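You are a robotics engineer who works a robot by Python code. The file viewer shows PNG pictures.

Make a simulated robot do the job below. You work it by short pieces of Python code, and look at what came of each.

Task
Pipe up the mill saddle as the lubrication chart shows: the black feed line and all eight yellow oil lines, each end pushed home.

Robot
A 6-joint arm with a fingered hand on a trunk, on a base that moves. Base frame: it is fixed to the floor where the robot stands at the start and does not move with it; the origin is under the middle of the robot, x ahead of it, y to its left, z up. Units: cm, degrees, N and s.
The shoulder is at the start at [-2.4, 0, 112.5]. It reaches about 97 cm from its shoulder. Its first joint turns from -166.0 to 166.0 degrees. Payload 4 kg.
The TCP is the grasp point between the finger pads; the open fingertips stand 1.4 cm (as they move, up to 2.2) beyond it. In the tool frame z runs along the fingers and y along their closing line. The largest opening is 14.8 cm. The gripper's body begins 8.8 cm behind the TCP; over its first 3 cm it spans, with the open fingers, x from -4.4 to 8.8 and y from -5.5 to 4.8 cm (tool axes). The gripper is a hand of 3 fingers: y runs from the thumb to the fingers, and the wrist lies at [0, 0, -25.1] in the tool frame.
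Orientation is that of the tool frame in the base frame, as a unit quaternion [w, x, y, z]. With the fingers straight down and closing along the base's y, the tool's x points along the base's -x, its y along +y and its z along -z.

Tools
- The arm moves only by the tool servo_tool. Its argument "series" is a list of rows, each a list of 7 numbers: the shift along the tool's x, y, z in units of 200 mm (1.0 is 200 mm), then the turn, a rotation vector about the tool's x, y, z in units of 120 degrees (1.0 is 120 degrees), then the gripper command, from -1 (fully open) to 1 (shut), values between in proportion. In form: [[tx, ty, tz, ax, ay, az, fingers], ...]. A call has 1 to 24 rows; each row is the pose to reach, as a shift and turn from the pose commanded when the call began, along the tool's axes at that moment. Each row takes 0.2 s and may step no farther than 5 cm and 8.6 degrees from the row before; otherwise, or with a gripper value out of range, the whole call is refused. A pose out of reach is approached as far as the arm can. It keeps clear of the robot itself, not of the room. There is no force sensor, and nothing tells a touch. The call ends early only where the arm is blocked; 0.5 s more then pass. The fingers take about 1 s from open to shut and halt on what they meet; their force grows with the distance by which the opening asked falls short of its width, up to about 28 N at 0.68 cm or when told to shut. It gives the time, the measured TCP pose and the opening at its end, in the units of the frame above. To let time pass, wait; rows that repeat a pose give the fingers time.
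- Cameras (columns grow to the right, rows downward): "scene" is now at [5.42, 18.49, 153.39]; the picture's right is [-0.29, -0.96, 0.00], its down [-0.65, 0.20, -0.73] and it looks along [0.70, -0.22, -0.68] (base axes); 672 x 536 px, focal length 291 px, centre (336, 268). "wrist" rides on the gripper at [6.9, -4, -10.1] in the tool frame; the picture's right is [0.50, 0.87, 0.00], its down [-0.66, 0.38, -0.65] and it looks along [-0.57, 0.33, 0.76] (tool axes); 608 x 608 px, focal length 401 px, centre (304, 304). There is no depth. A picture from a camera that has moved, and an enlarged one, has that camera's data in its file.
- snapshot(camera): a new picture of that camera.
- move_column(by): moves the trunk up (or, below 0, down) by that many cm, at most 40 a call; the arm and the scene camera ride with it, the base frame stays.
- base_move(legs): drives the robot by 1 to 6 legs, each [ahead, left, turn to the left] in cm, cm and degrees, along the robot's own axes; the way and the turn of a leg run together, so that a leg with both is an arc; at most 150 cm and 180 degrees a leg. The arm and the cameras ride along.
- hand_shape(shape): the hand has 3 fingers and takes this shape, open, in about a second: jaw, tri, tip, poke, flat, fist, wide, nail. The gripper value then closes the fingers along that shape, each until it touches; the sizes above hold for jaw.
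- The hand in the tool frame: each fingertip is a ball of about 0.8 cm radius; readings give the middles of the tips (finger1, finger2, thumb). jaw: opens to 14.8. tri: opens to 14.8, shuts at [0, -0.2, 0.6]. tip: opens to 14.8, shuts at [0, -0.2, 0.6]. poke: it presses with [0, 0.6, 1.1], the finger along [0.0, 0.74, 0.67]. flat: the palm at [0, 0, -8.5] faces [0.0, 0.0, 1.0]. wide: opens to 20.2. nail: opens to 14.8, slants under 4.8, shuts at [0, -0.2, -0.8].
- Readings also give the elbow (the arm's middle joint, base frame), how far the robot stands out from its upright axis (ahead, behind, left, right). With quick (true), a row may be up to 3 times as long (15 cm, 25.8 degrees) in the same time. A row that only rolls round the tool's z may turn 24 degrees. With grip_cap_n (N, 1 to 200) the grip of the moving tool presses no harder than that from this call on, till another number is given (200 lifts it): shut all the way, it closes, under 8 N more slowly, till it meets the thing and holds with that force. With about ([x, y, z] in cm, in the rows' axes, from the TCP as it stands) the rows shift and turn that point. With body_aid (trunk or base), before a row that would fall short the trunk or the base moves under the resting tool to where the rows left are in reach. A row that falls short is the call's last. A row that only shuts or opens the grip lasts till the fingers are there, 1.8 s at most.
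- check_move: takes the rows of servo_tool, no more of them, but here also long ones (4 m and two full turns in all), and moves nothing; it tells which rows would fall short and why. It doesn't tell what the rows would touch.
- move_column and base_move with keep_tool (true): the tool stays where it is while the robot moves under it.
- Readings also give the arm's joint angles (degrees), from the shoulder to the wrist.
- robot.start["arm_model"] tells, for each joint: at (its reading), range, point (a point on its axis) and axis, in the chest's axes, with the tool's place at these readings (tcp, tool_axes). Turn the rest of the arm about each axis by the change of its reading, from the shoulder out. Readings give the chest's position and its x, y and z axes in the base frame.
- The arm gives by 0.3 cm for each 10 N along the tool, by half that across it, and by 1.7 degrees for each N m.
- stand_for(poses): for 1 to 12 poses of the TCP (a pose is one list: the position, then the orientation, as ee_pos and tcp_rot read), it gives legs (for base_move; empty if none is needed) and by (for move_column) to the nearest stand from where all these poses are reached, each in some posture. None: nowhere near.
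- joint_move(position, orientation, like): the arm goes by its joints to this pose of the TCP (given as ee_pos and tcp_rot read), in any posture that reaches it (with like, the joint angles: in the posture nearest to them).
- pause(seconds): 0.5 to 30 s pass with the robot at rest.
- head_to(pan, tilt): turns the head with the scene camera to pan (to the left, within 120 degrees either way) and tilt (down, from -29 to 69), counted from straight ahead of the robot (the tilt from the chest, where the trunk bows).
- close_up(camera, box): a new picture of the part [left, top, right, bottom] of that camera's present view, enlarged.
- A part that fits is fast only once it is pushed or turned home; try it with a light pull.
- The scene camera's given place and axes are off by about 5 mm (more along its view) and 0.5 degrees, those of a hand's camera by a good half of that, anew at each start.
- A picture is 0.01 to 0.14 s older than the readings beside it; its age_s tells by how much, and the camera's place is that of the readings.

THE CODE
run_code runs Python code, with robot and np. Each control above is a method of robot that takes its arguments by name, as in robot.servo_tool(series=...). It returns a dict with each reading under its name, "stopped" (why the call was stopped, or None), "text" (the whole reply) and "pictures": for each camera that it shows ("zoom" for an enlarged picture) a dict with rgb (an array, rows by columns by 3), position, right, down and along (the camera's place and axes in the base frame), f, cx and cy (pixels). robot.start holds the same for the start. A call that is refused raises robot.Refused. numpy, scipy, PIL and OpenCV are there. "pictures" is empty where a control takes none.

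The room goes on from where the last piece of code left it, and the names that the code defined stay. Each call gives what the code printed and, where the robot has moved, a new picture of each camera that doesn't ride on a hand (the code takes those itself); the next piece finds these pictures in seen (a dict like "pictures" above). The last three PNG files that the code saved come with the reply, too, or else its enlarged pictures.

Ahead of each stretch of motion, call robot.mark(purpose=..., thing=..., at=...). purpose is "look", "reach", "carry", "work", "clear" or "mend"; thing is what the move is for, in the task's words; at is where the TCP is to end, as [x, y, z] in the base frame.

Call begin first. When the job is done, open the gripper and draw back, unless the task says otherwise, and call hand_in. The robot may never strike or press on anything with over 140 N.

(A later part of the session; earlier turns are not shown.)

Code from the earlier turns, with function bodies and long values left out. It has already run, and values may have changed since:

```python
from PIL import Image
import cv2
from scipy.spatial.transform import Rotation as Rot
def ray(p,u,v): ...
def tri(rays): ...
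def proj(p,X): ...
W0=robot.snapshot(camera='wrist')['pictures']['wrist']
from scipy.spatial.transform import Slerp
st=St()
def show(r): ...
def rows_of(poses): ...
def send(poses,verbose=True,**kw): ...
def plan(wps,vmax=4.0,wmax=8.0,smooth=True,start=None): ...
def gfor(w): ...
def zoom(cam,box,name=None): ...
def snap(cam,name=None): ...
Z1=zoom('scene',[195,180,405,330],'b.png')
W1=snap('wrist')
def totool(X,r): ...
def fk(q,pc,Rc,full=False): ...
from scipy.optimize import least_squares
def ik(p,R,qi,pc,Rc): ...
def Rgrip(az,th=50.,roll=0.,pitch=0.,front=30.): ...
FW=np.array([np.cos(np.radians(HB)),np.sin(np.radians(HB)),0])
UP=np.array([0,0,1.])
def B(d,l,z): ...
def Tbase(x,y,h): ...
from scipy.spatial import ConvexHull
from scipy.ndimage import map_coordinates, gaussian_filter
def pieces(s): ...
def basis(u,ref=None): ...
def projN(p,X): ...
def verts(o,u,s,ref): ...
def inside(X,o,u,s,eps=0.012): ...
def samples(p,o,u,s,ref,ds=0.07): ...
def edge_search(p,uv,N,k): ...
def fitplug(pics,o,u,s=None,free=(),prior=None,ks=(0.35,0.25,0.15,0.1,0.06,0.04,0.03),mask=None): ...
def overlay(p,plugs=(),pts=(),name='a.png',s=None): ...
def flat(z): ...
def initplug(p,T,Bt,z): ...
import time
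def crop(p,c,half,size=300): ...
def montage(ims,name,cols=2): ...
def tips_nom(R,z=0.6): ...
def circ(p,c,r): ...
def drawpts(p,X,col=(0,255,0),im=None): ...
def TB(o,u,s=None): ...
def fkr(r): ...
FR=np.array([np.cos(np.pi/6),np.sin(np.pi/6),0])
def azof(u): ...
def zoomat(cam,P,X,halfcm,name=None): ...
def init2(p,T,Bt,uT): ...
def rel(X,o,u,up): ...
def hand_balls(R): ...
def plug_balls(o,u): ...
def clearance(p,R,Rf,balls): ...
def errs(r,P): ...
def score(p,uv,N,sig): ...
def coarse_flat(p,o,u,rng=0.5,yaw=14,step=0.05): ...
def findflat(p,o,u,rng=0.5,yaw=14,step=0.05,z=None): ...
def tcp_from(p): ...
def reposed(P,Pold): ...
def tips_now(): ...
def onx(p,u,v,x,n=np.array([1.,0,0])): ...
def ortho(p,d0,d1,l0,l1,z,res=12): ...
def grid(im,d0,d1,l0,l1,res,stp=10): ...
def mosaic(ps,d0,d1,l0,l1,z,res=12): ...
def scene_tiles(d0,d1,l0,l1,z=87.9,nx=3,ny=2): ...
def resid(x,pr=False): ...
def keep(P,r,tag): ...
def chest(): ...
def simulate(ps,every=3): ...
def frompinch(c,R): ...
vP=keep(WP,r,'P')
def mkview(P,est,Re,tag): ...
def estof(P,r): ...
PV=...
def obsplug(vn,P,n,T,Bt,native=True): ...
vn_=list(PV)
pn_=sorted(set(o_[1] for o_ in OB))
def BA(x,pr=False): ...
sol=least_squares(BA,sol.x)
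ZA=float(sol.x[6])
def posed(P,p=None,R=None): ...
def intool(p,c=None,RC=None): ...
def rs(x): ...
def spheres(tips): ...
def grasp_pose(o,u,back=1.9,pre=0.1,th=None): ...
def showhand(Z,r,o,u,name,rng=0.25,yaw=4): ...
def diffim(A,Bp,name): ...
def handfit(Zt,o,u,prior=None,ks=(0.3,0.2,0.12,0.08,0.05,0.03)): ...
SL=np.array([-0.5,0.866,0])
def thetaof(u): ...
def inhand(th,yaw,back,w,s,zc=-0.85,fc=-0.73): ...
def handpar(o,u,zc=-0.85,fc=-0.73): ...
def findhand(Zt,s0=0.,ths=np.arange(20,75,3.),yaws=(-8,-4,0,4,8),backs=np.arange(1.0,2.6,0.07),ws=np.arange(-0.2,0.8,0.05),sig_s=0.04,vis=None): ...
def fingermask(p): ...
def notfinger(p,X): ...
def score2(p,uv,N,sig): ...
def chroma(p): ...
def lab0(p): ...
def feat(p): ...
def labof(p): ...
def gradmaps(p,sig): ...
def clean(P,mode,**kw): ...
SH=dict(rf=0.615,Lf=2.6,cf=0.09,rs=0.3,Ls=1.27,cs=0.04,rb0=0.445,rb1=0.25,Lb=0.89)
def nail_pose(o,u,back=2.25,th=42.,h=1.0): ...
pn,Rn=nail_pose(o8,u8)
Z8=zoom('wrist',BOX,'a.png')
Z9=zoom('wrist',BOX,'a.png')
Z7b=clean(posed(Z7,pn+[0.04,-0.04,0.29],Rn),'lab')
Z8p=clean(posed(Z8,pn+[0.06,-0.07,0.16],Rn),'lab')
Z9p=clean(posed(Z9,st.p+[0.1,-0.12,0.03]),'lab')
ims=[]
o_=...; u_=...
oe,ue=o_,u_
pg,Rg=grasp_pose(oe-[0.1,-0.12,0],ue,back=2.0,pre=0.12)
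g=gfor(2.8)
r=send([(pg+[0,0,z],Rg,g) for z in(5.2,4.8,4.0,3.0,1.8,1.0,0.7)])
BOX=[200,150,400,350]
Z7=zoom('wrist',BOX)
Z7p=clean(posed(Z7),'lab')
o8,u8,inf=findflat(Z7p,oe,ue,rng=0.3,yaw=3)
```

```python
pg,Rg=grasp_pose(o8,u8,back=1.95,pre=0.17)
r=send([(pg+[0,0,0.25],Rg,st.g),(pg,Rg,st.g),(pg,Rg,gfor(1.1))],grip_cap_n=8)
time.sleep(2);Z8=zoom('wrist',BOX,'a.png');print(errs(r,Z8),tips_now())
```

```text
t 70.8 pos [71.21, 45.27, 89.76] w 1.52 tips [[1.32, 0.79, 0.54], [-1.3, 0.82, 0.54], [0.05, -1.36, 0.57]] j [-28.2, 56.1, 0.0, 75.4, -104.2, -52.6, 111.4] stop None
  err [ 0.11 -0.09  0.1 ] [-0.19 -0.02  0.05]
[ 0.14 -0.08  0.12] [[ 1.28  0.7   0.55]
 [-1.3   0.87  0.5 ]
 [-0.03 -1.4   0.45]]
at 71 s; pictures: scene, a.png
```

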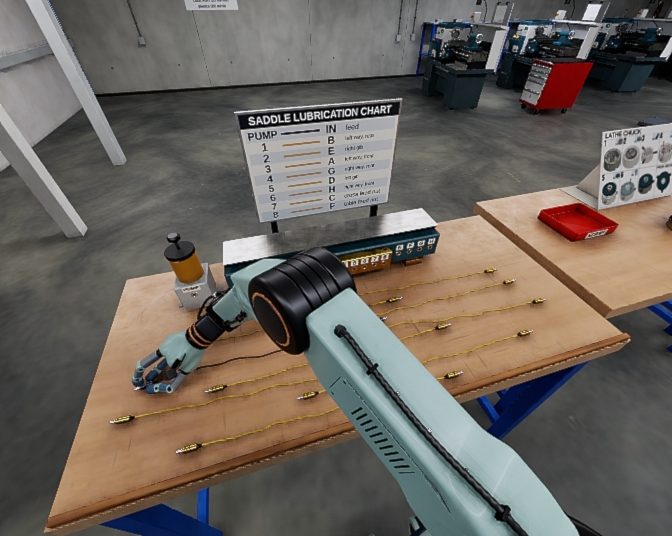

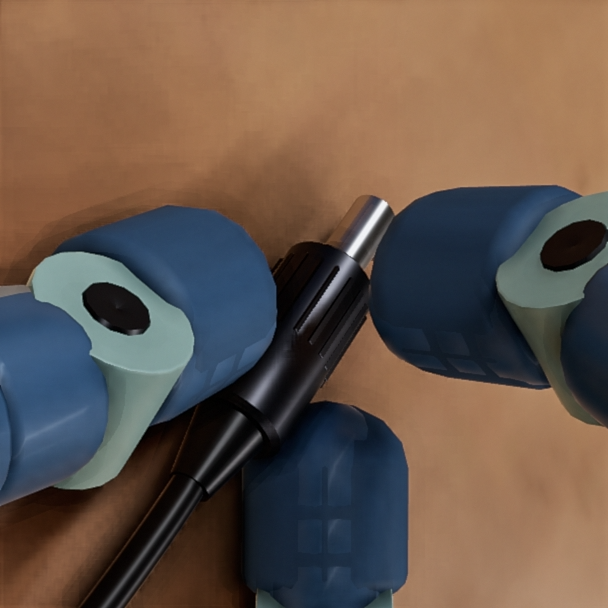

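```python
robot.mark(purpose='carry',thing='black feed line to port PUMP',at=B(82,44.5,95).tolist())
r=send([(pg+[0,0,z],Rg,st.g) for z in(0.5,1.2,2.0)])
time.sleep(1);Z9=zoom('wrist',BOX,'a.png');print(errs(r,Z9),tips_now())
zoomat('scene',snap('scene'),st.p+[0,-1,-1],5.5,'b.png');
```

```text
t 71.8 pos [71.1, 45.12, 91.66] w 1.45 tips [[0.88, 0.49, 0.3], [-1.14, 0.77, 0.41], [0.05, -1.36, 0.57]] j [-28.3, 53.7, 0.0, 76.7, -104.9, -52.7, 112.7] stop None
  err [-0.   -0.24  0.  ] [-0.3  -0.05  0.22]
[-0.01 -0.25  0.01] [[ 0.87  0.54  0.23]
 [-1.1   0.87  0.4 ]
 [-0.03 -1.4   0.45]]
at 72 s; pictures: scene, a.png, b.png
```

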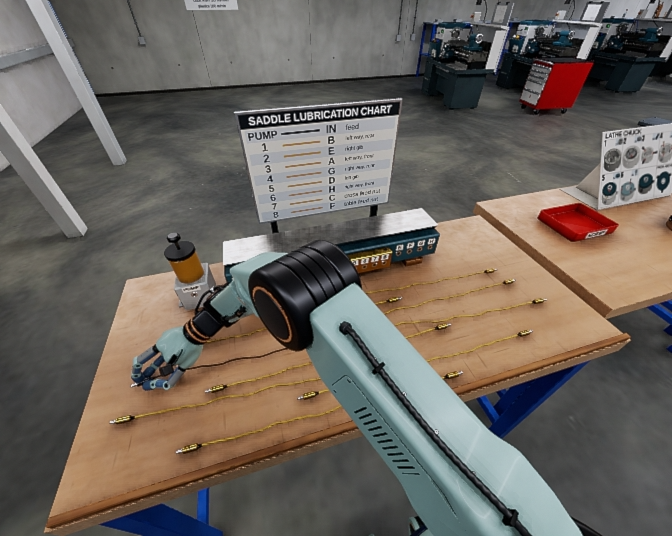

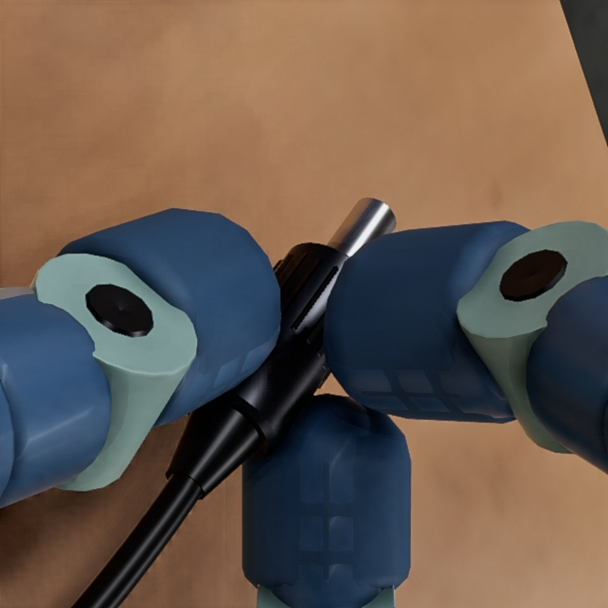

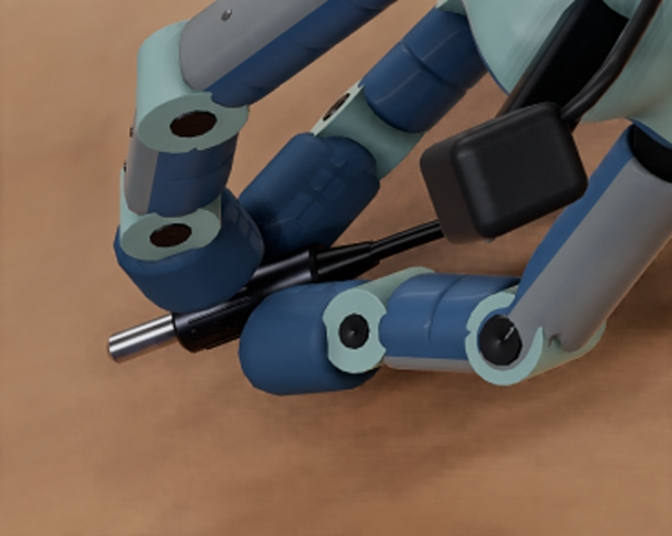

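```python
PJ=dict(zc=0.5,fc=-0.72)
def findhand(Zt,s0=0.,ths=np.arange(46,72,2.),yaws=(-9,-6,-3,0,3,6,9),backs=np.arange(1.4,2.5,0.06),ws=np.arange(-0.3,0.7,0.05),sig_s=0.05):
    best=(-9,)
    for th in ths:
        for y in yaws:
            o0,u=inhand(th,y,1.8,0.25,s0,**PJ);I,J,Wt,N,X=samples(Zt,o0,u,SH,np.array([1,-1,0.]),0.1)
            t=np.radians(th);up=FR*np.sin(t)-np.array([0,0,np.cos(t)])
            Bk,Ww=[a.ravel() for a in np.meshgrid(backs,ws)];D=np.outer(Bk-1.8,u)-np.outer(Ww-0.25,up)
            s=score2(Zt,projN(Zt,X[None]+D[:,None]),N,3.0);i=s.argmax()
            if s[i]>best[0]: best=(s[i],o0+D[i],u)
    s,o,u=best
    o,u,_,inf=fitplug([Zt],o,u,prior=lambda o,u:np.array([(handpar(o,u,**PJ)[4]-s0)/sig_s*3]),ks=(0.06,0.04,0.03),mask=notfinger);inf['score']=round(float(s),3)
    return o,u,inf
def sidemid(t): t=np.array(t);return float((t[1]@SL+t[2]@SL)/2)
s0=sidemid((np.array(r['fingertips'])+tips_now())/2);print('s0',s0)
Z9t=clean(intool(Z9),'black');oh,uh,inf=findhand(Z9t,s0);print(handpar(oh,uh,**PJ),inf);overlay(Z9t,[(oh,uh)],name='a.png')
def hole(P,uv,rad):
    g=np.asarray(P['rgb']).astype(np.float32).max(2);x,y=int(uv[0]),int(uv[1]);R=int(rad*2.6)+2
    x0,y0=max(0,x-R),max(0,y-R);roi=gaussian_filter(g[y0:y+R+1,x0:x+R+1],max(0.5,rad/25))
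    if roi.size==0: return None
    yy,xx=np.mgrid[:roi.shape[0],:roi.shape[1]];near=(xx+x0-x)**2+(yy+y0-y)**2<(rad*1.3)**2
    if not near.any(): return None
    sm=gaussian_filter(roi,rad/4);i=np.unravel_index(np.where(near,sm,999).argmin(),roi.shape);lo=sm[i]
    ring=((xx-i[1])**2+(yy-i[0])**2<(rad*1.4)**2);hi=np.percentile(roi[ring],85);thr=lo+0.35*(hi-lo)
    n,lab=cv2.connectedComponents((roi<thr).astype(np.uint8));m=lab==lab[i]
    if lab[i]==0 or m[0].any() or m[-1].any() or m[:,0].any() or m[:,-1].any(): return None
    return np.array([xx[m].mean()+x0+.5,yy[m].mean()+y0+.5]),np.sqrt(m.sum()/np.pi)
PO=[]
for zn,dd in dict(CD={'C':(222,160,30),'D':(361,452,26)},IN={'IN':(170,137,23),'1':(258,307,21),'2':(337,457,19),'3':(406,591,17)},m={'3':(131,72,16),'4':(186,175,15),'5':(235,269,14),'6':(279,354,13),'7':(319,431,12),'8':(356,502,11)}).items():
    for n,(x,y,rad) in dd.items():
        h=hole(vP['Z'][zn],(x,y),rad);PO.append(('P',n,vP['Z'][zn],h[0]));print(n,h)
S_=snap('scene');SP1=zoom('scene',[170,255,300,330],'b.png');SP2=zoom('scene',[330,225,445,300],'c.png')
```

```text
s0 0.03376639481138477
[54.96  2.59  2.06  0.15  0.04] {'n': 180, 'good': 33, 'rms': 0.007192673362178535, 'score': 0.115}
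C (array([222.34, 160.44]), np.float64(28.11906394744562))
D (array([360.75, 452.53]), np.float64(24.6570858499345))
IN (array([169.  , 137.83]), np.float64(20.505788442505388))
1 (array([257.6, 307.6]), np.float64(18.703544180608816))
2 (array([336.13, 458.14]), np.float64(17.10341443697438))
3 (array([406.29, 592.53]), np.float64(15.563862739881277))
3 (array([131.13,  73.57]), np.float64(13.291425312283248))
4 (array([185.34, 176.64]), np.float64(12.166104433032896))
5 (array([234., 270.]), np.float64(11.283791670955125))
6 (array([278.13, 354.7 ]), np.float64(10.585134856802455))
7 (array([318.54, 432.06]), np.float64(9.885400096021595))
8 (array([355.33, 502.8 ]), np.float64(9.201653640780462))
at 72 s; pictures: scene, a.png, b.png, c.png
```

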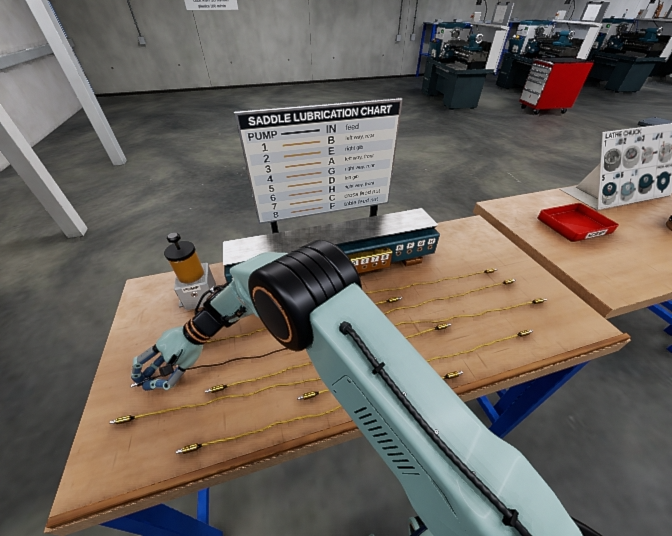

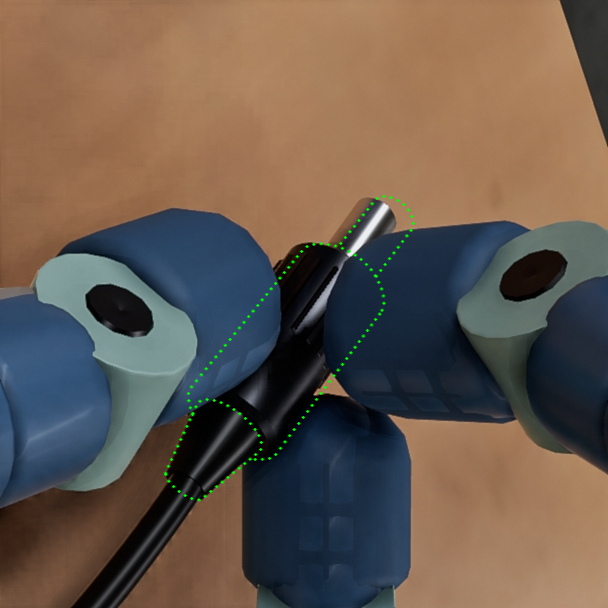

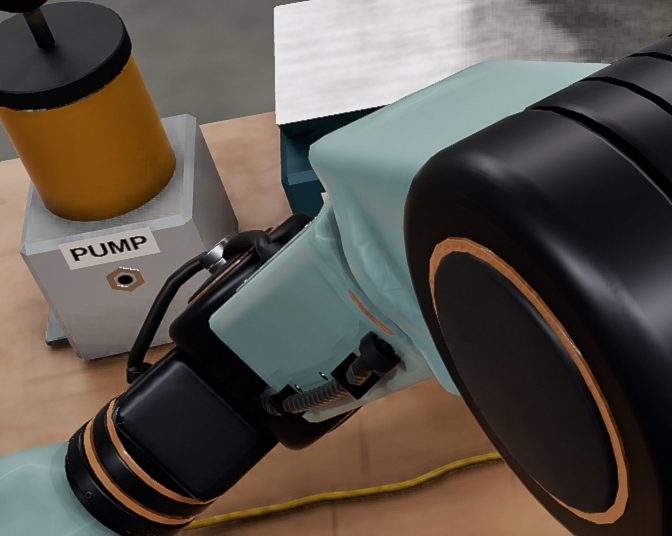

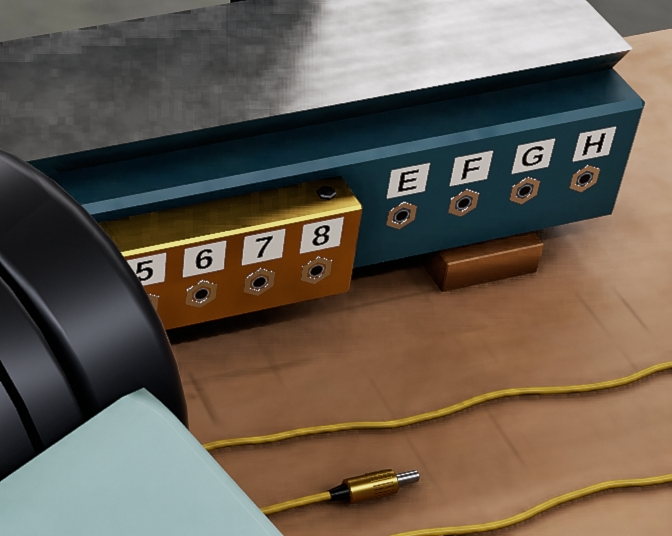

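```python
k=8+3+6*len(vn_);PLP={n:sol.x[k+3*i:k+3*i+3] for i,n in enumerate(pn_)}
def pltip(n): c=PLP[n];return np.array([c[0]+np.cos(c[2])*2.38,c[1]+np.sin(c[2])*2.38,ZA])
k=11;PVc={}
for vn in vn_:
    PVc[vn]=(PV[vn][0]+sol.x[k:k+3]+([sol.x[8],sol.x[9],0] if vn in('W0','W1','W2') else 0),Rot.from_rotvec(sol.x[k+3:k+6],degrees=True)*PV[vn][1]);k+=6
NAMES=['IN','1','2','3','4','5','6','7','8']
def layout(x):
    d0,l0,z0,phi,pm,ds,dz,la,ps,le,pd,pl,pz=x[:13]
    f=Rot.from_euler('z',phi,degrees=True).apply(FW);l=np.cross(UP,f);c=B(d0,l0,z0);P={}
    for i,n in enumerate(NAMES): P[n]=c+l*(4-i)*pm
    for i,n in enumerate('DCBA'): P[n]=c+f*ds+UP*dz+l*(la+i*ps)
    for i,n in enumerate('EFGH'): P[n]=c+f*ds+UP*dz-l*(le+i*ps)
    P['PUMP']=c+f*pd+l*pl+UP*pz
    return P,f
SO=[(Z1,{'PUMP':(80,226),'A':(197,213),'B':(233,210),'C':(268,207),'D':(303,204),'IN':(364,212),'1':(394,210),'2':(424,207),'4':(483,201),'8':(598,189)},0),
    (SP1,{'PUMP':(125,279)},1),(SP2,{'6':(201,293),'7':(260,281),'8':(317,270),'E':(402,215),'F':(464,202),'G':(525,190),'H':(585,178)},1)]
SOB=[]
for P,dd,g_ in SO:
    for n,uv in dd.items():
        h=hole(P,uv,0.3*P['f']/95);SOB.append((P,n,h[0] if h is not None and np.linalg.norm(h[0]-uv)<3 else np.array(uv,float),g_))
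STIP=[(Z1,'L9L',(368,279),0),(Z1,'L7L',(400,336),0),(Z1,'L8R',(636,286),0),(Z1,'L3R',(585,427),0),(SP2,'L8R',(419,476),1)]
def scenecam(P,x,dx):
    q=dict(P);M=np.c_[P['right'],P['down'],P['along']];M2=M@Rot.from_rotvec(x[3:6],degrees=True).as_matrix()
    q['position']=P['position']+M@x[:3]+dx;q['right'],q['down'],q['along']=M2.T;return q
def PBA(x,pr=False):
    P,f=layout(x);sc=x[13:19];dx=x[19:25].reshape(2,3);dP=x[25:31];R=[sc[:3]/[.4,.4,.8],sc[3:]/0.5,dx.ravel()/0.12,dP/[.04,.04,.04,.06,.06,.06],[(x[7]-x[9])/0.1,x[6]/0.1]]
    pP=(PVc['P'][0]+dP[:3],Rot.from_rotvec(dP[3:],degrees=True)*PVc['P'][1])
    for vn,n,Z,uv in PO: R.append((proj(posed(Z,*pP),P[n])-uv)/0.7)
    for vn,W_,n,uv in[('W0',W0,'PUMP',(210,451.5)),('W0',W0,'A',(148,430)),('W0',W0,'B',(126.7,422.4)),('W1',W1,'8',(583.8,320.3))]: R.append((proj(posed(W_,*PVc[vn]),P[n])-uv)/0.9)
    for Z,n,uv,g_ in SOB: R.append((proj(scenecam(Z,sc,dx[g_]),P[n])-uv)/0.8)
    for Z,n,uv,g_ in STIP: R.append((proj(scenecam(Z,sc,dx[g_]),pltip(n))-uv)/1.5)
    if pr: print([np.round(r_,1).tolist() for r_ in R])
    return np.concatenate(R)
xs=least_squares(PBA,np.r_[84,1.7,94.5,0,3.2,3,0,19,3.8,19,2,43,0,np.zeros(18)]);PBA(xs.x,True);sd=np.sqrt(np.diag(np.linalg.inv(xs.jac.T@xs.jac)))
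print(np.round(xs.x[:13],3).tolist(),'\n',np.round(sd[:13],3).tolist(),'\n',xs.x[13:19]);PORT,FN=layout(xs.x);SCX=xs.x[13:19].copy()
print({n:p.round(2).tolist() for n,p in PORT.items()})
```

```text
[[0.0, 0.6, 0.5], [-0.1, -0.4, -0.0], [0.0, -0.3, 0.1, -0.0, 0.3, -0.3], [0.2, 0.6, 0.4, 0.2, -0.2, 0.3], [0.1, 0.3], [-0.3, -0.3], [0.2, 0.3], [-0.1, -0.2], [0.1, -0.0], [0.2, 0.0], [0.2, -0.1], [0.1, -0.1], [-0.2, 0.3], [-0.1, 0.3], [0.0, 0.2], [-0.2, -0.1], [-0.1, -0.3], [-0.4, -0.3], [-0.5, -0.7], [-0.2, -0.4], [-0.2, -0.5], [-0.1, -0.3], [0.2, 0.1], [0.2, -0.2], [0.3, 0.0], [0.0, -0.0], [0.2, -0.3], [0.1, -0.0], [-0.2, 0.1], [0.0, 0.1], [-0.2, -0.1], [-0.0, 0.1], [0.1, 0.2], [0.1, 0.1], [0.0, 0.1], [0.2, -0.3], [0.0, 0.1], [-0.1, -0.0], [-0.3, -0.2], [-0.3, -0.1], [-0.5, 0.5], [0.1, 0.1], [0.2, 0.3], [-0.3, -0.1]]
[82.499, 2.388, 93.814, 0.162, 3.194, 2.746, 0.034, 18.962, 3.682, 18.957, 2.753, 41.904, 0.086] 
 [0.067, 0.043, 0.054, 0.077, 0.007, 0.08, 0.058, 0.046, 0.017, 0.065, 0.466, 0.198, 0.367] 
 [ 0.01  0.22  0.42 -0.06 -0.22 -0.01]
{'IN': [83.73, 4.42, 93.81], '1': [83.33, 1.25, 93.81], '2': [82.92, -1.92, 93.81], '3': [82.52, -5.09, 93.81], '4': [82.12, -8.26, 93.81], '5': [81.72, -11.43, 93.81], '6': [81.31, -14.59, 93.81], '7': [80.91, -17.76, 93.81], '8': [80.51, -20.93, 93.81], 'D': [87.23, 10.21, 93.85], 'C': [87.7, 13.86, 93.85], 'B': [88.16, 17.51, 93.85], 'A': [88.62, 21.16, 93.85], 'E': [82.46, -27.41, 93.85], 'F': [81.99, -31.06, 93.85], 'G': [81.53, -34.71, 93.85], 'H': [81.06, -38.37, 93.85], 'PUMP': [90.13, 32.97, 93.9]}
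at 72 s; pictures: none, as the robot has not moved
```

```python
LN=np.cross(UP,FN)
def holdpose(oh,uh,port,gap,roll=0.,dl=0.,dz=0.,pitch=0.,yaw=0.):
    """hand pose that puts the ferrule's front 'gap' before the port; roll>0 lifts the left finger"""
    upT=FR*np.sin(np.radians(thetaof(uh)))-np.array([0,0,1.])*np.cos(np.radians(thetaof(uh)));upT-=uh*(upT@uh);upT/=np.linalg.norm(upT)
    A=np.c_[uh,np.cross(upT,uh),upT];Wm=np.c_[FN,LN,UP]@Rot.from_euler('ZYX',[yaw,-pitch,roll],degrees=True).as_matrix()
    R=Rot.from_matrix(Wm@A.T);uw=R.apply(uh)
    tip=np.array(port)+FN*(SH['Ls']-gap)+LN*dl+UP*dz
    return tip-uw*SH['Ls']-R.apply(oh),R
oh,uh=inhand(57,0,2.05,0.2,0.03,**PJ)
pS,RS=holdpose(oh,uh,PORT['PUMP'],4.3)
ps=plan([(st.p+[1.0,-2,4.5],Slerp([0,1],Rot.concatenate([st.R,RS]))(0.12),st.g),(pS-FN*2.5+[0,0,0.8],Slerp([0,1],Rot.concatenate([st.R,RS]))(0.9),st.g),(pS,RS,st.g)],vmax=2.5,wmax=6);simulate(ps)
robot.mark(purpose='carry',thing='black feed line to port PUMP',at=pS.tolist())
r=send(ps)
WS=snap('wrist','a.png');ZS=zoom('wrist',BOX,'b.png');vS=keep(WS,r,'PUMP1');print(vS['est']-st.p,tips_now())
zoomat('scene',snap('scene'),PORT['PUMP']-FN*4,8,'c.png');
```

```text
0 [ -28.   51.   80. -102.  -51.  112.] 0.0 
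3 [-29.  42.  93. -85. -39. 106.] 0.0 
6 [-31.  39. 100. -56. -30.  91.] 0.0 
9 [-34.  38. 103. -18. -25.  66.] 0.0 
12 [-38.  39. 102.  25. -26.  39.] 0.0 
15 [-42.  42.  95.  60. -33.  18.] 0.0 
18 [-43.  48.  84.  79. -39.   6.] 0.0 
rows 19 max joint step 14.3
t 76.3 pos [83.9, 33.71, 95.09] w 1.43 tips [[0.77, 0.48, 0.44], [-1.15, 0.81, 0.5], [0.02, -1.29, 0.49]] j [-43.2, 48.4, 0.0, 83.4, 79.3, -39.4, 6.0] stop None
  err [ 0.09 -0.09  0.11] [-0.08 -0.17 -0.2 ]
[ 0.06 -0.07  0.11] [[ 0.84  0.58  0.42]
 [-1.13  0.83  0.55]
 [ 0.03 -1.17  0.56]]
at 76 s; pictures: scene, a.png, b.png, c.png
```

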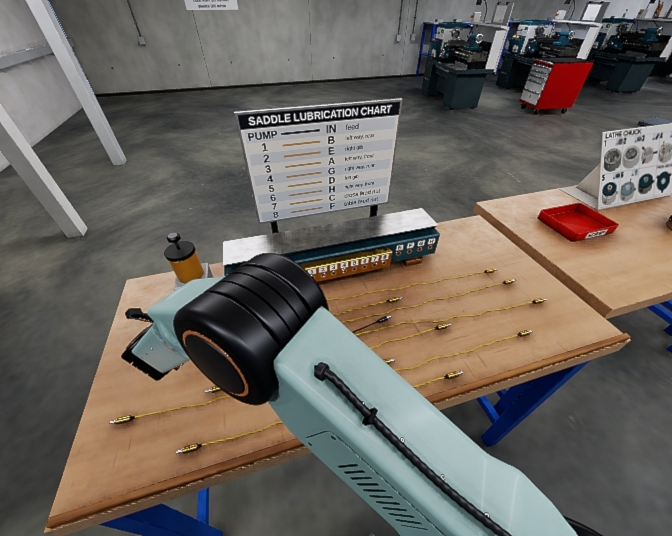

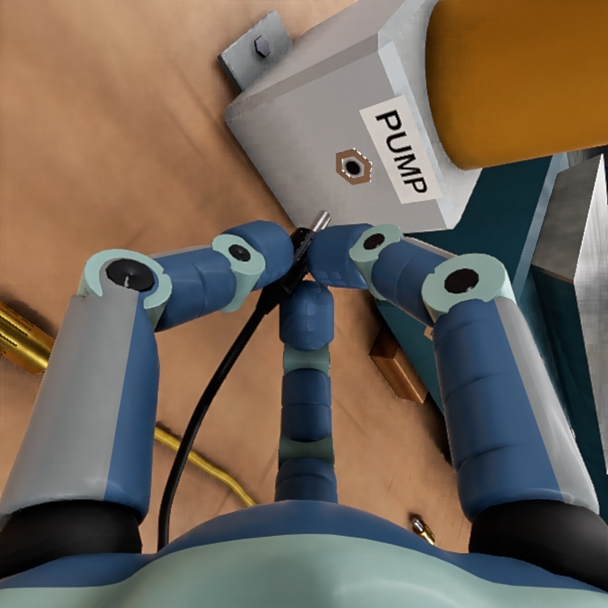

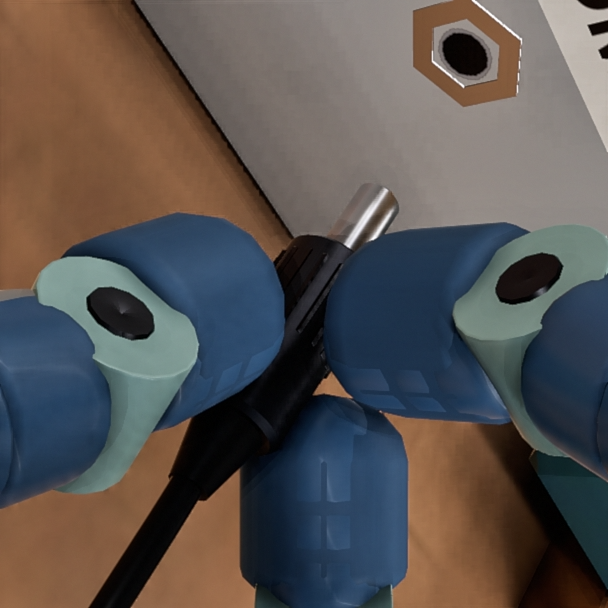

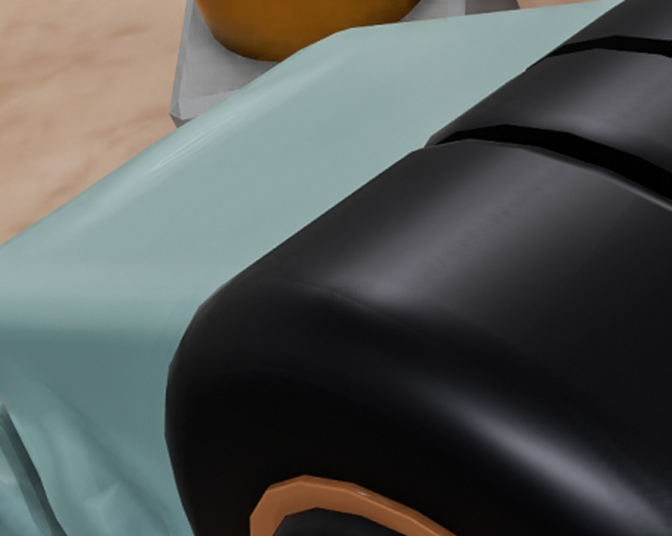

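```python
ZA_=zoom('wrist',[280,145,390,255],'a.png');ZB_=zoom('wrist',[240,235,340,335])
Image.fromarray((np.clip(np.asarray(ZB_['rgb'])/255.,0,1)**0.55*255).astype(np.uint8)).save('b.png')
```

```text
at 76 s; pictures: a.png, b.png
```

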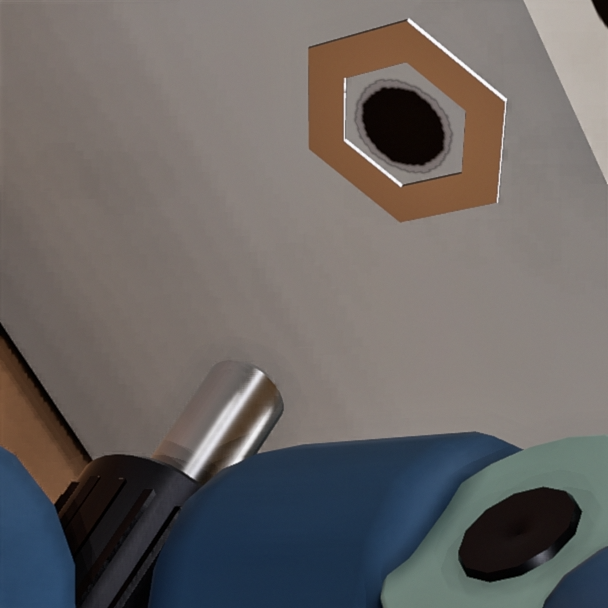

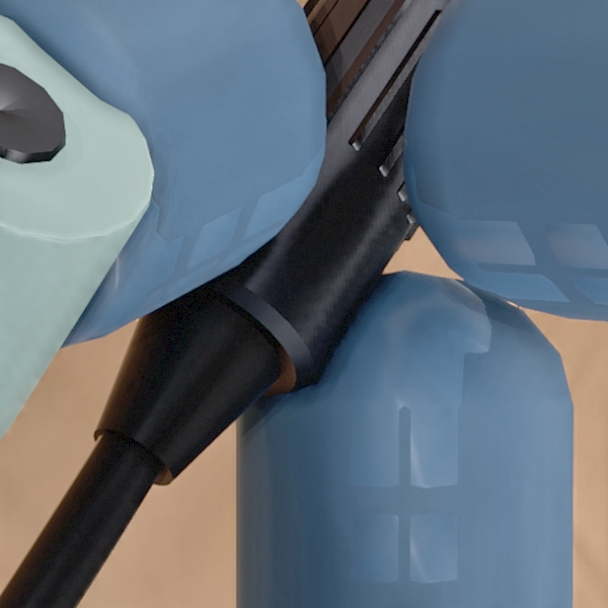

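```python
def hulldist(uv,pts):
    h=ConvexHull(uv);return (np.asarray(pts,float)@h.equations[:,:2].T+h.equations[:,2]).max(1)
def fitpts(obs,o,u,prior):
    ref=np.array([1,-1,0.]);a,b=basis(u,ref)
    def un(x): uu=u+a*x[3]+b*x[4];return o+x[:3],uu/np.linalg.norm(uu)
    def res(x):
        oo,uu=un(x);V=verts(oo,uu,SH,ref);return np.r_[np.concatenate([hulldist(projN(P,V[k]),pts) for P,k,pts in obs])/1.5,prior(oo,uu)]
    s=least_squares(res,np.zeros(5));C=np.linalg.inv(s.jac.T@s.jac);oo,uu=un(s.x)
    J=np.c_[np.eye(3),a*SH['Ls'],b*SH['Ls']];print('res',np.round(s.fun*1.5,1).tolist(),'tip sd',np.sqrt(np.diag(J@C@J.T)));return oo,uu
ZAt=clean(intool(ZA_),'lab');ZBt=clean(intool(ZB_),'lab')
obs=[(ZAt,0,[(156,455),(185,411),(214,366),(225,361),(245,363),(265,375),(280,395),(283,408),(270,432),(255,452)]),(ZAt,1,[(85,470),(100,458),(125,455),(150,458),(175,467)]),
     (ZBt,2,[(96,432),(118,375),(139,320),(172,482),(225,428),(275,378),(95,436),(165,485)]),(ZBt,1,[(320,378),(350,325),(385,268),(300,390),(280,394)])]
s0=sidemid((np.array(r['fingertips'])+tips_now())/2);print(s0)
oh,uh=fitpts(obs,oh,uh,lambda o,u:[(handpar(o,u,**PJ)[4]-s0)/0.06]);print(handpar(oh,uh,**PJ))
o2,u2=fitpts(obs,oh,uh,lambda o,u:[]);print('free',handpar(o2,u2,**PJ))
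montage([overlay(ZAt,[(oh,uh)],name=None),overlay(ZBt,[(oh,uh)],name=None)],'a.png')
ZAp=posed(ZA_);h=hole(ZA_,(404,125),40)[0];o_,d_=ray(ZAp,*h)
hexp=[(309,47),(409,20),(506,100),(498,203),(402,222),(309,149)]
def onface(P,uv,port): o_,d_=ray(P,*uv);return o_+d_*((port-o_)@FN)/(d_@FN)
X=onface(ZAp,h,PORT['PUMP']);print('hole on assumed face',X,X-PORT['PUMP'],'ray',d_@FN,d_@LN,d_[2]);Hx=np.array([onface(ZAp,q,PORT['PUMP']) for q in hexp]);print('hex radii',np.linalg.norm(Hx-Hx.mean(0),axis=1).round(3).tolist(),Hx.mean(0)-X)
for Z,n,hp in[(vP['Z']['CD'],'C',[(159,106),(220,71),(284,127),(286,214),(226,244),(163,190)]),(vP['Z']['CD'],'D',[(303,404),(363,379),(421,429),(418,501),(360,521),(303,473)]),(vP['Z']['IN'],'IN',[(116,94),(177,86),(227,133),(222,179),(164,187),(113,144)])]:
    Hx=np.array([onface(posed(Z,*PVc['P']),q,PORT[n]) for q in hp]);print(n,np.linalg.norm(Hx-Hx.mean(0),axis=1).round(3).tolist())
tipw=st.p+st.R.apply(oh+uh*SH['Ls']);uw=st.R.apply(uh);print('tip-port (fwd,left,up)',(tipw-X)@FN,(tipw-X)@LN,(tipw-X)[2],'dir',np.degrees(uw@LN),np.degrees(uw[2]))
```

```text
0.10195376087165242
res [-3.3, -2.5, -0.4, 0.2, 0.2, -0.8, -0.5, -0.4, -1.2, -2.9, 0.2, 1.0, 0.7, 0.7, 0.7, 0.4, -0.2, -0.4, 0.9, -1.9, -3.7, 1.2, 1.4, 3.9, 0.9, 0.0, -0.6, 0.3, -2.6] tip sd [0.01 0.01 0.03]
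[56.82 -0.68  2.09  0.17 -0.  ]
res [-3.4, -2.6, -0.3, 0.4, 0.4, -0.6, -0.4, -0.3, -1.3, -3.0, -0.1, 0.7, 0.2, 0.2, 0.2, 0.2, -0.5, -0.7, 0.9, -1.9, -3.8, 1.1, 1.4, 3.6, 0.6, -0.3, -0.8, 0.2] tip sd [0.01 0.01 0.03]
free [57.12 -0.46  2.07  0.14 -0.03]
hole on assumed face [90.15 33.13 93.82] [ 0.02  0.17 -0.08] ray 0.7239149604353696 -0.3839815930915112 -0.5731537893312424
hex radii [0.935, 0.932, 0.928, 0.934, 0.928, 0.939] [0.   0.   0.01]
C [0.935, 0.938, 0.934, 0.943, 0.944, 0.945]
D [0.938, 0.947, 0.939, 0.944, 0.944, 0.942]
IN [0.966, 0.957, 0.908, 0.941, 0.953, 0.941]
tip-port (fwd,left,up) -2.992555782844634 -0.0988292831191197 0.11975065047080591 dir 0.6838609822458865 0.18453938089857175
at 76 s; pictures: scene, a.png
```

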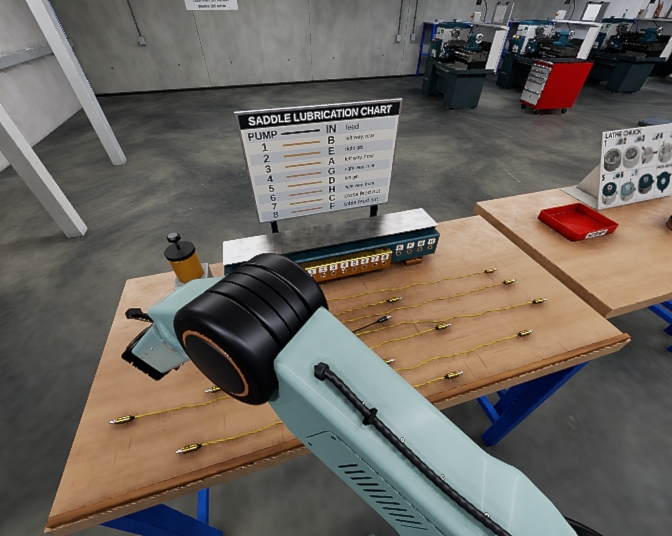

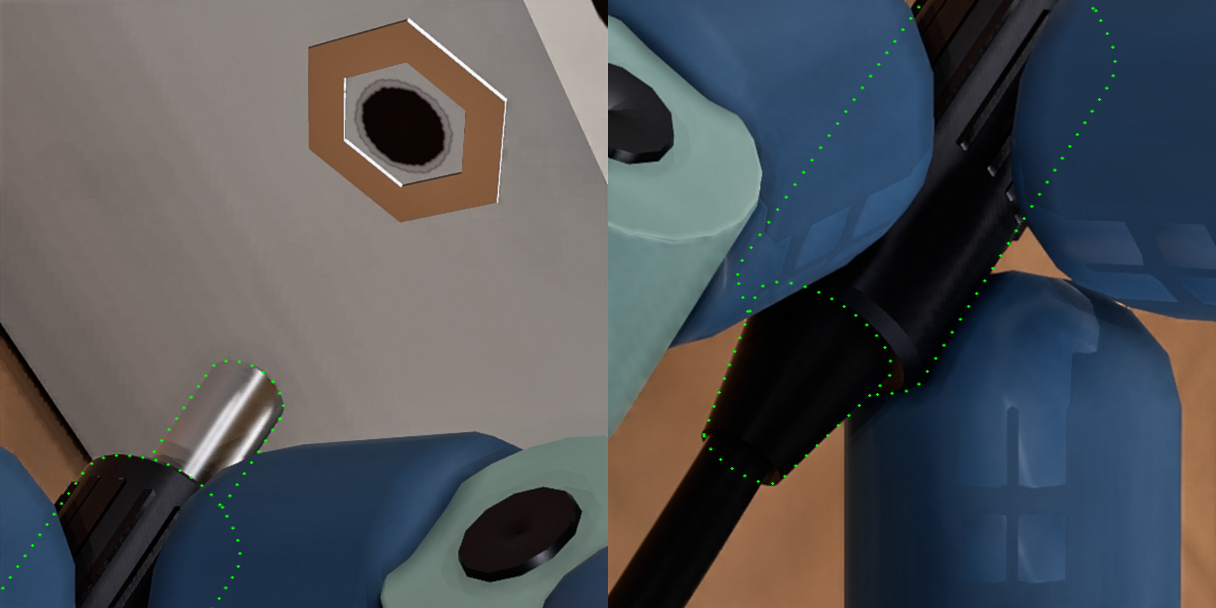

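```python
HEXR=0.941
def portfit(P,guess,sig_depth=0.12,verbose=True,hexr=None,rng=0.5):
    """P posed picture; returns the hole's centre: bearing from hole and hexagon, depth from hexagon size and the guess"""
    hexr=hexr or HEXR;sc=P['f']/((guess-P['position'])@P['along']);h=hole(P,proj(P,guess),0.3*sc)
    X=onface(P,h[0],guess) if h is not None else guess.copy()
    o_=P['position'];d=(X-o_)/np.linalg.norm(X-o_);X0=o_+d*((guess-o_)@d);X=X0.copy()
    ang=np.radians(np.arange(7)*60+30);Vx=np.outer(np.cos(ang),LN)+np.outer(np.sin(ang),UP);ss=np.linspace(0.12,0.88,9)
    E=np.concatenate([np.outer(1-ss,Vx[i])+np.outer(ss,Vx[i+1]) for i in range(6)])*hexr;Tn=np.repeat(Vx[1:]-Vx[:-1],len(ss),0)
    q=dict(P);q['mode']='hex';c1,c2,l=chroma(P);q['Fhex']=np.dstack([c1*80,c2*60,np.minimum(l,5.0)*25]).astype(np.float32);q['dropblue']=False
    for kk in(0.09,0.05,0.035):
        uv=projN(P,X+E);t=projN(P,X+E+Tn*0.01)-uv;t/=np.linalg.norm(t,axis=1)[:,None];N=np.c_[t[:,1],-t[:,0]]
        off,w=edge_search(q,uv,N,max(3,int(kk*sc)));m=uv+N*off[:,None]
        f=lambda x:np.r_[((projN(P,X+x+E)-m)*N).sum(1)*w/0.8,(X+x-X0)/1.0]
        s=least_squares(f,np.zeros(3),loss='cauchy');X=X+s.x
    good=int(((abs(s.fun[:len(w)])<1.5)&(w>0.3)).sum());dz=(X-X0)@d;lat=X-X0-d*dz
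    wh=1/0.09**2*(good>=30);k=wh/(wh+1/sig_depth**2)
    if verbose: print('port: hole',h is not None,'hex good',good,'hex depth',round(dz,2),'hex-hole',round(np.linalg.norm(lat),3),'vs guess',((X0-guess)@np.c_[FN,LN,UP]).round(2))
    return X0+d*dz*k+(lat if h is None or h[1]<0.22*sc else 0)
Xp=portfit(ZAp,PORT['PUMP']+[0.02,0.1,-0.08],sig_depth=0.4);print(Xp)
p1,R1=holdpose(oh,uh,Xp,SH['Ls']+0.6)
r=send(plan([(p1,R1,st.g)],vmax=1.0))
WS=snap('wrist');vS=keep(WS,r,'PUMP2');print(vS['est']-st.p)
ZA2=zoom('wrist',[280,165,380,265],'a.png');ZB2=zoom('wrist',[240,235,340,335]);ZS2=zoom('wrist',BOX);diffim(ZS,ZS2,'b.png')
ZA2p=posed(ZA2);Xp2=portfit(ZA2p,Xp,sig_depth=0.2);print(Xp2)
```

```text
port: hole True hex good 45 hex depth 0.32 hex-hole 0.002 vs guess [ 0.02  0.06 -0.02]
[90.38 32.97 93.62]
t 77.6 pos [86.39, 33.14, 94.72] w 1.43 tips [[0.77, 0.48, 0.44], [-1.15, 0.81, 0.5], [0.02, -1.29, 0.49]] j [-41.6, 51.0, 0.0, 77.9, 81.9, -38.0, 1.7] stop None
  err [-0.04 -0.33  0.05] [-0.05 -0.27  0.1 ]
[-0.02 -0.19  0.07]
port: hole True hex good 39 hex depth -0.1 hex-hole 0.003 vs guess [0.09 0.09 0.03]
[90.43 33.1  93.71]
at 78 s; pictures: scene, a.png, b.png
```

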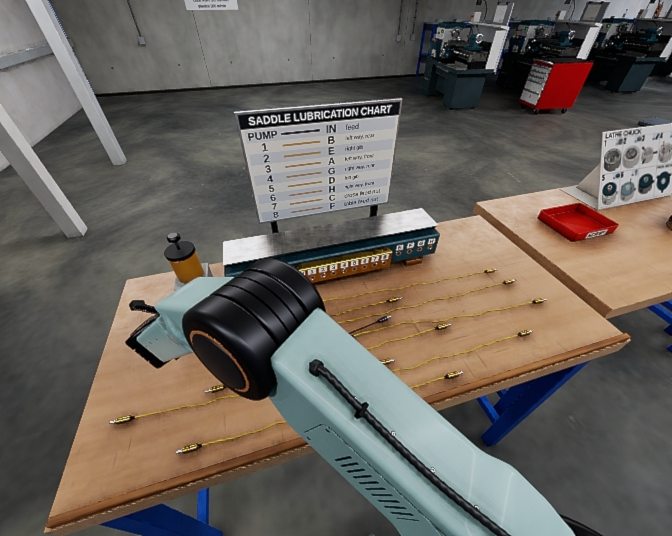

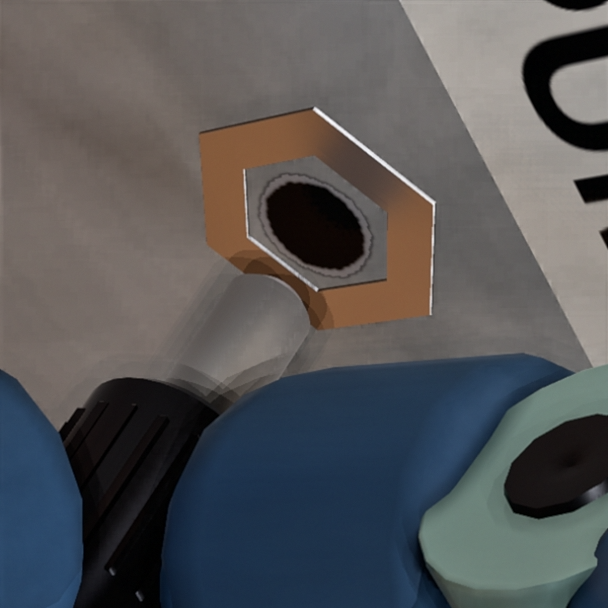

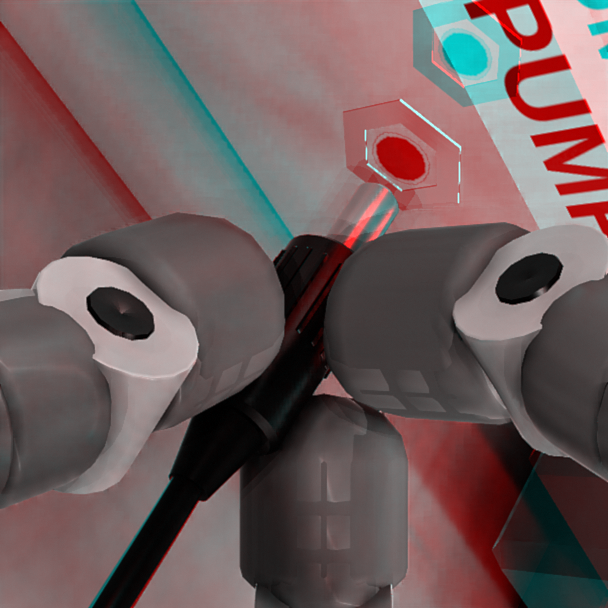

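```python
pP=(PVc['P'][0]+xs.x[25:28],Rot.from_rotvec(xs.x[28:31],degrees=True)*PVc['P'][1])
for zn,n in[('CD','C'),('CD','D'),('IN','IN'),('IN','1'),('IN','2')]:
    Pz=posed(vP['Z'][zn],*pP);X=portfit(Pz,PORT[n],sig_depth=9);print(n,round(HEXR*np.linalg.norm(PORT[n]-Pz['position'])/np.linalg.norm(X-Pz['position']),3))
def offs(X,oh,uh):
    tipw=st.p+st.R.apply(oh+uh*SH['Ls']);uw=st.R.apply(uh);d=tipw-X
    return np.array([d@FN,d@LN,d[2],np.degrees(uw@LN),np.degrees(uw[2])])
for hr in(0.92,0.93,0.941):
    Xa=portfit(ZAp,Xp,sig_depth=9,hexr=hr,verbose=False);Xb=portfit(ZA2p,Xp,sig_depth=9,hexr=hr,verbose=False);print(hr,Xa,Xb,offs(Xb,oh,uh))
X,e=tri([ray(ZAp,*hole(ZAp,proj(ZAp,Xp),40)[0]),ray(ZA2p,*hole(ZA2p,proj(ZA2p,Xp2),45)[0])]);print('tri',X,e)
```

```text
port: hole True hex good 54 hex depth -0.71 hex-hole 0.004 vs guess [-0. -0.  0.]
C 0.965
port: hole True hex good 45 hex depth -0.8 hex-hole 0.003 vs guess [ 0.  0. -0.]
D 0.967
port: hole True hex good 47 hex depth -0.9 hex-hole 0.013 vs guess [-0. -0.  0.]
IN 0.97
port: hole True hex good 45 hex depth -0.87 hex-hole 0.011 vs guess [-0.  0. -0.]
1 0.968
port: hole True hex good 45 hex depth -0.95 hex-hole 0.009 vs guess [-0.  0. -0.]
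2 0.969
0.92 [90.11 33.16 93.85] [90.21 33.29 93.94] [-0.39 -0.3  -0.32  0.    0.  ]
0.93 [90.25 33.07 93.74] [90.31 33.21 93.84] [-0.5  -0.22 -0.21  0.    0.  ]
0.941 [90.39 32.97 93.62] [90.42 33.11 93.72] [-0.62 -0.14 -0.09  0.    0.  ]
tri [91.2  32.41 92.91] [0.025311852233864614, 0.025311852233873097]
at 78 s; pictures: none, as the robot has not moved
```

```python
def hexdepth(P,hp,guess,R0=0.941):
    Hx=np.array([onface(P,q,guess) for q in hp]);h=hole(P,proj(P,guess),0.3*P['f']/((guess-P['position'])@P['along']));c=onface(P,h[0],guess)
    rad=np.linalg.norm(Hx-c,axis=1);print(rad.round(3).tolist());return P['position']+(c-P['position'])*R0/rad.mean()
Xb=hexdepth(ZA2p,[(200,132),(314,108),(435,203),(432,315),(207,243)],Xp2);print(Xb,offs(Xb,oh,uh))
Xa=hexdepth(ZAp,hexp,Xp);print(Xa)
# where the tip would be seen if pushed straight on to the face
tipw=st.p+st.R.apply(oh+uh*SH['Ls'])
overlay(ZA2p,[(st.p+st.R.apply(oh),st.R.apply(uh))],pts=[tipw+FN*t for t in(0,0.3,0.6,0.9)],name='a.png');
```

```text
[0.95, 0.965, 0.965, 0.954, 0.937]
[90.29 33.22 93.85] [-0.48 -0.23 -0.23  0.    0.  ]
[0.95, 0.96, 0.959, 0.955, 0.936, 0.943]
[90.26 33.06 93.73]
at 78 s; pictures: a.png
```

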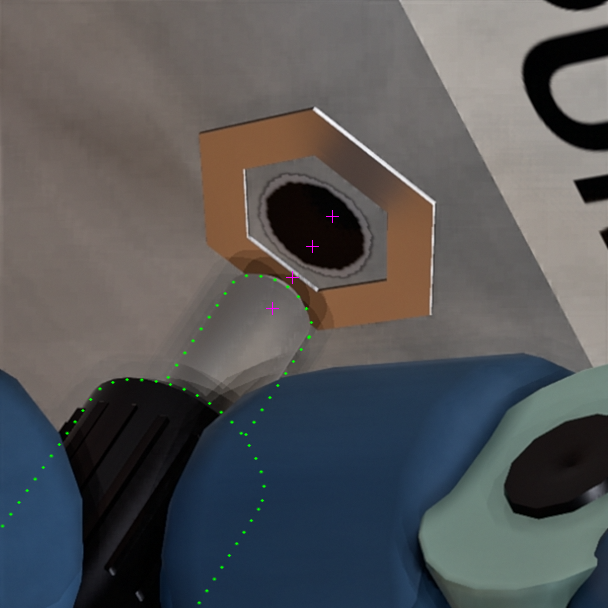

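```python
Xp=Xb+np.array([0.02,-0.02,-0.02])
pose=lambda depth,**k: holdpose(oh,uh,Xp,SH['Ls']-depth,**k)
robot.mark(purpose='work',thing='black feed line into port PUMP',at=pose(SH['Ls'])[0].tolist())
r=send([(*pose(d),st.g) for d in(-0.4,-0.2,0.1,0.5)])
ZA3=zoom('wrist',[280,165,380,265],'a.png');ZS3=zoom('wrist',BOX);diffim(ZS2,ZS3,'b.png');print(errs(r,ZA3))
```

```text
t 78.9 pos [87.55, 33.36, 94.91] w 1.37 tips [[0.77, 0.48, 0.44], [-0.91, 0.4, 0.41], [-0.02, -1.09, 0.35]] j [-41.0, 52.0, 0.0, 75.2, 83.8, -37.4, -1.1] stop None
  err [ 0.09 -0.2   0.03] [-0.05 -0.27  0.1 ]
[ 0.09 -0.23  0.08]
at 79 s; pictures: scene, a.png, b.png
```

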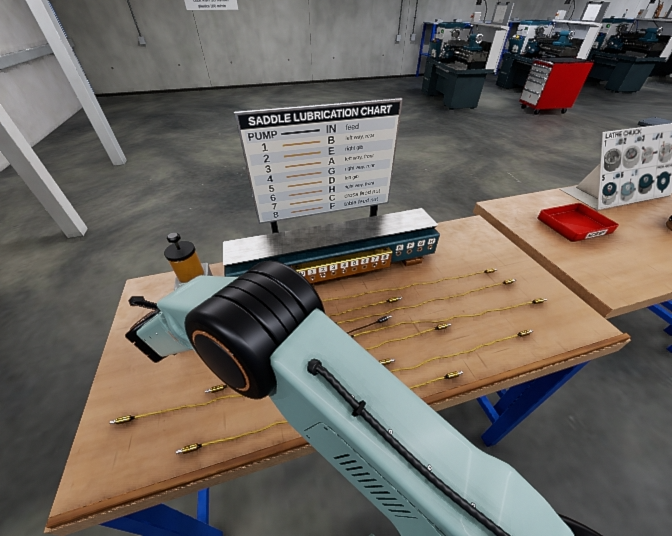

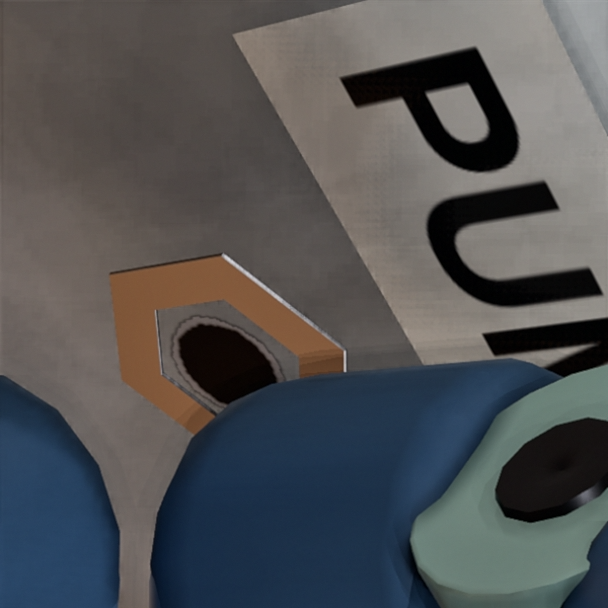

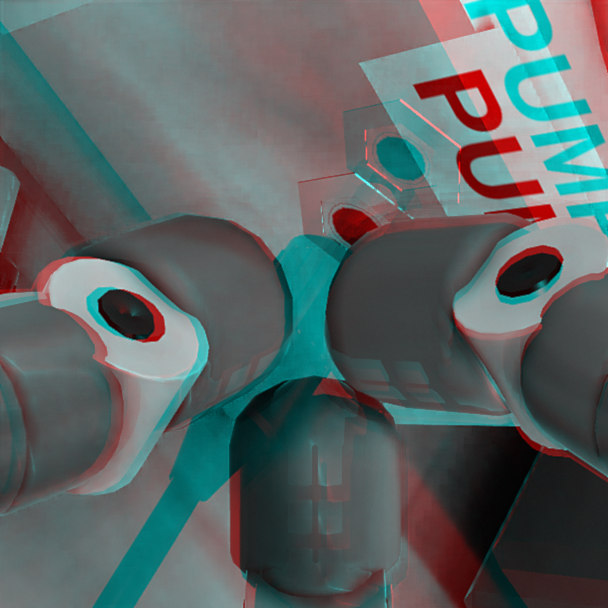

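```python
WS=snap('wrist','a.png');print(tips_now())
ZA3p=posed(ZA3);Hc=onface(ZA3p,(229,367),Xp);print(offs(Hc,oh,uh))
```

```text
[[ 1.14  0.66  0.52]
 [-1.11  0.68  0.65]
 [-0.   -1.25  0.65]]
[0.5  0.04 0.09 0.   0.  ]
at 79 s; pictures: scene, a.png
```

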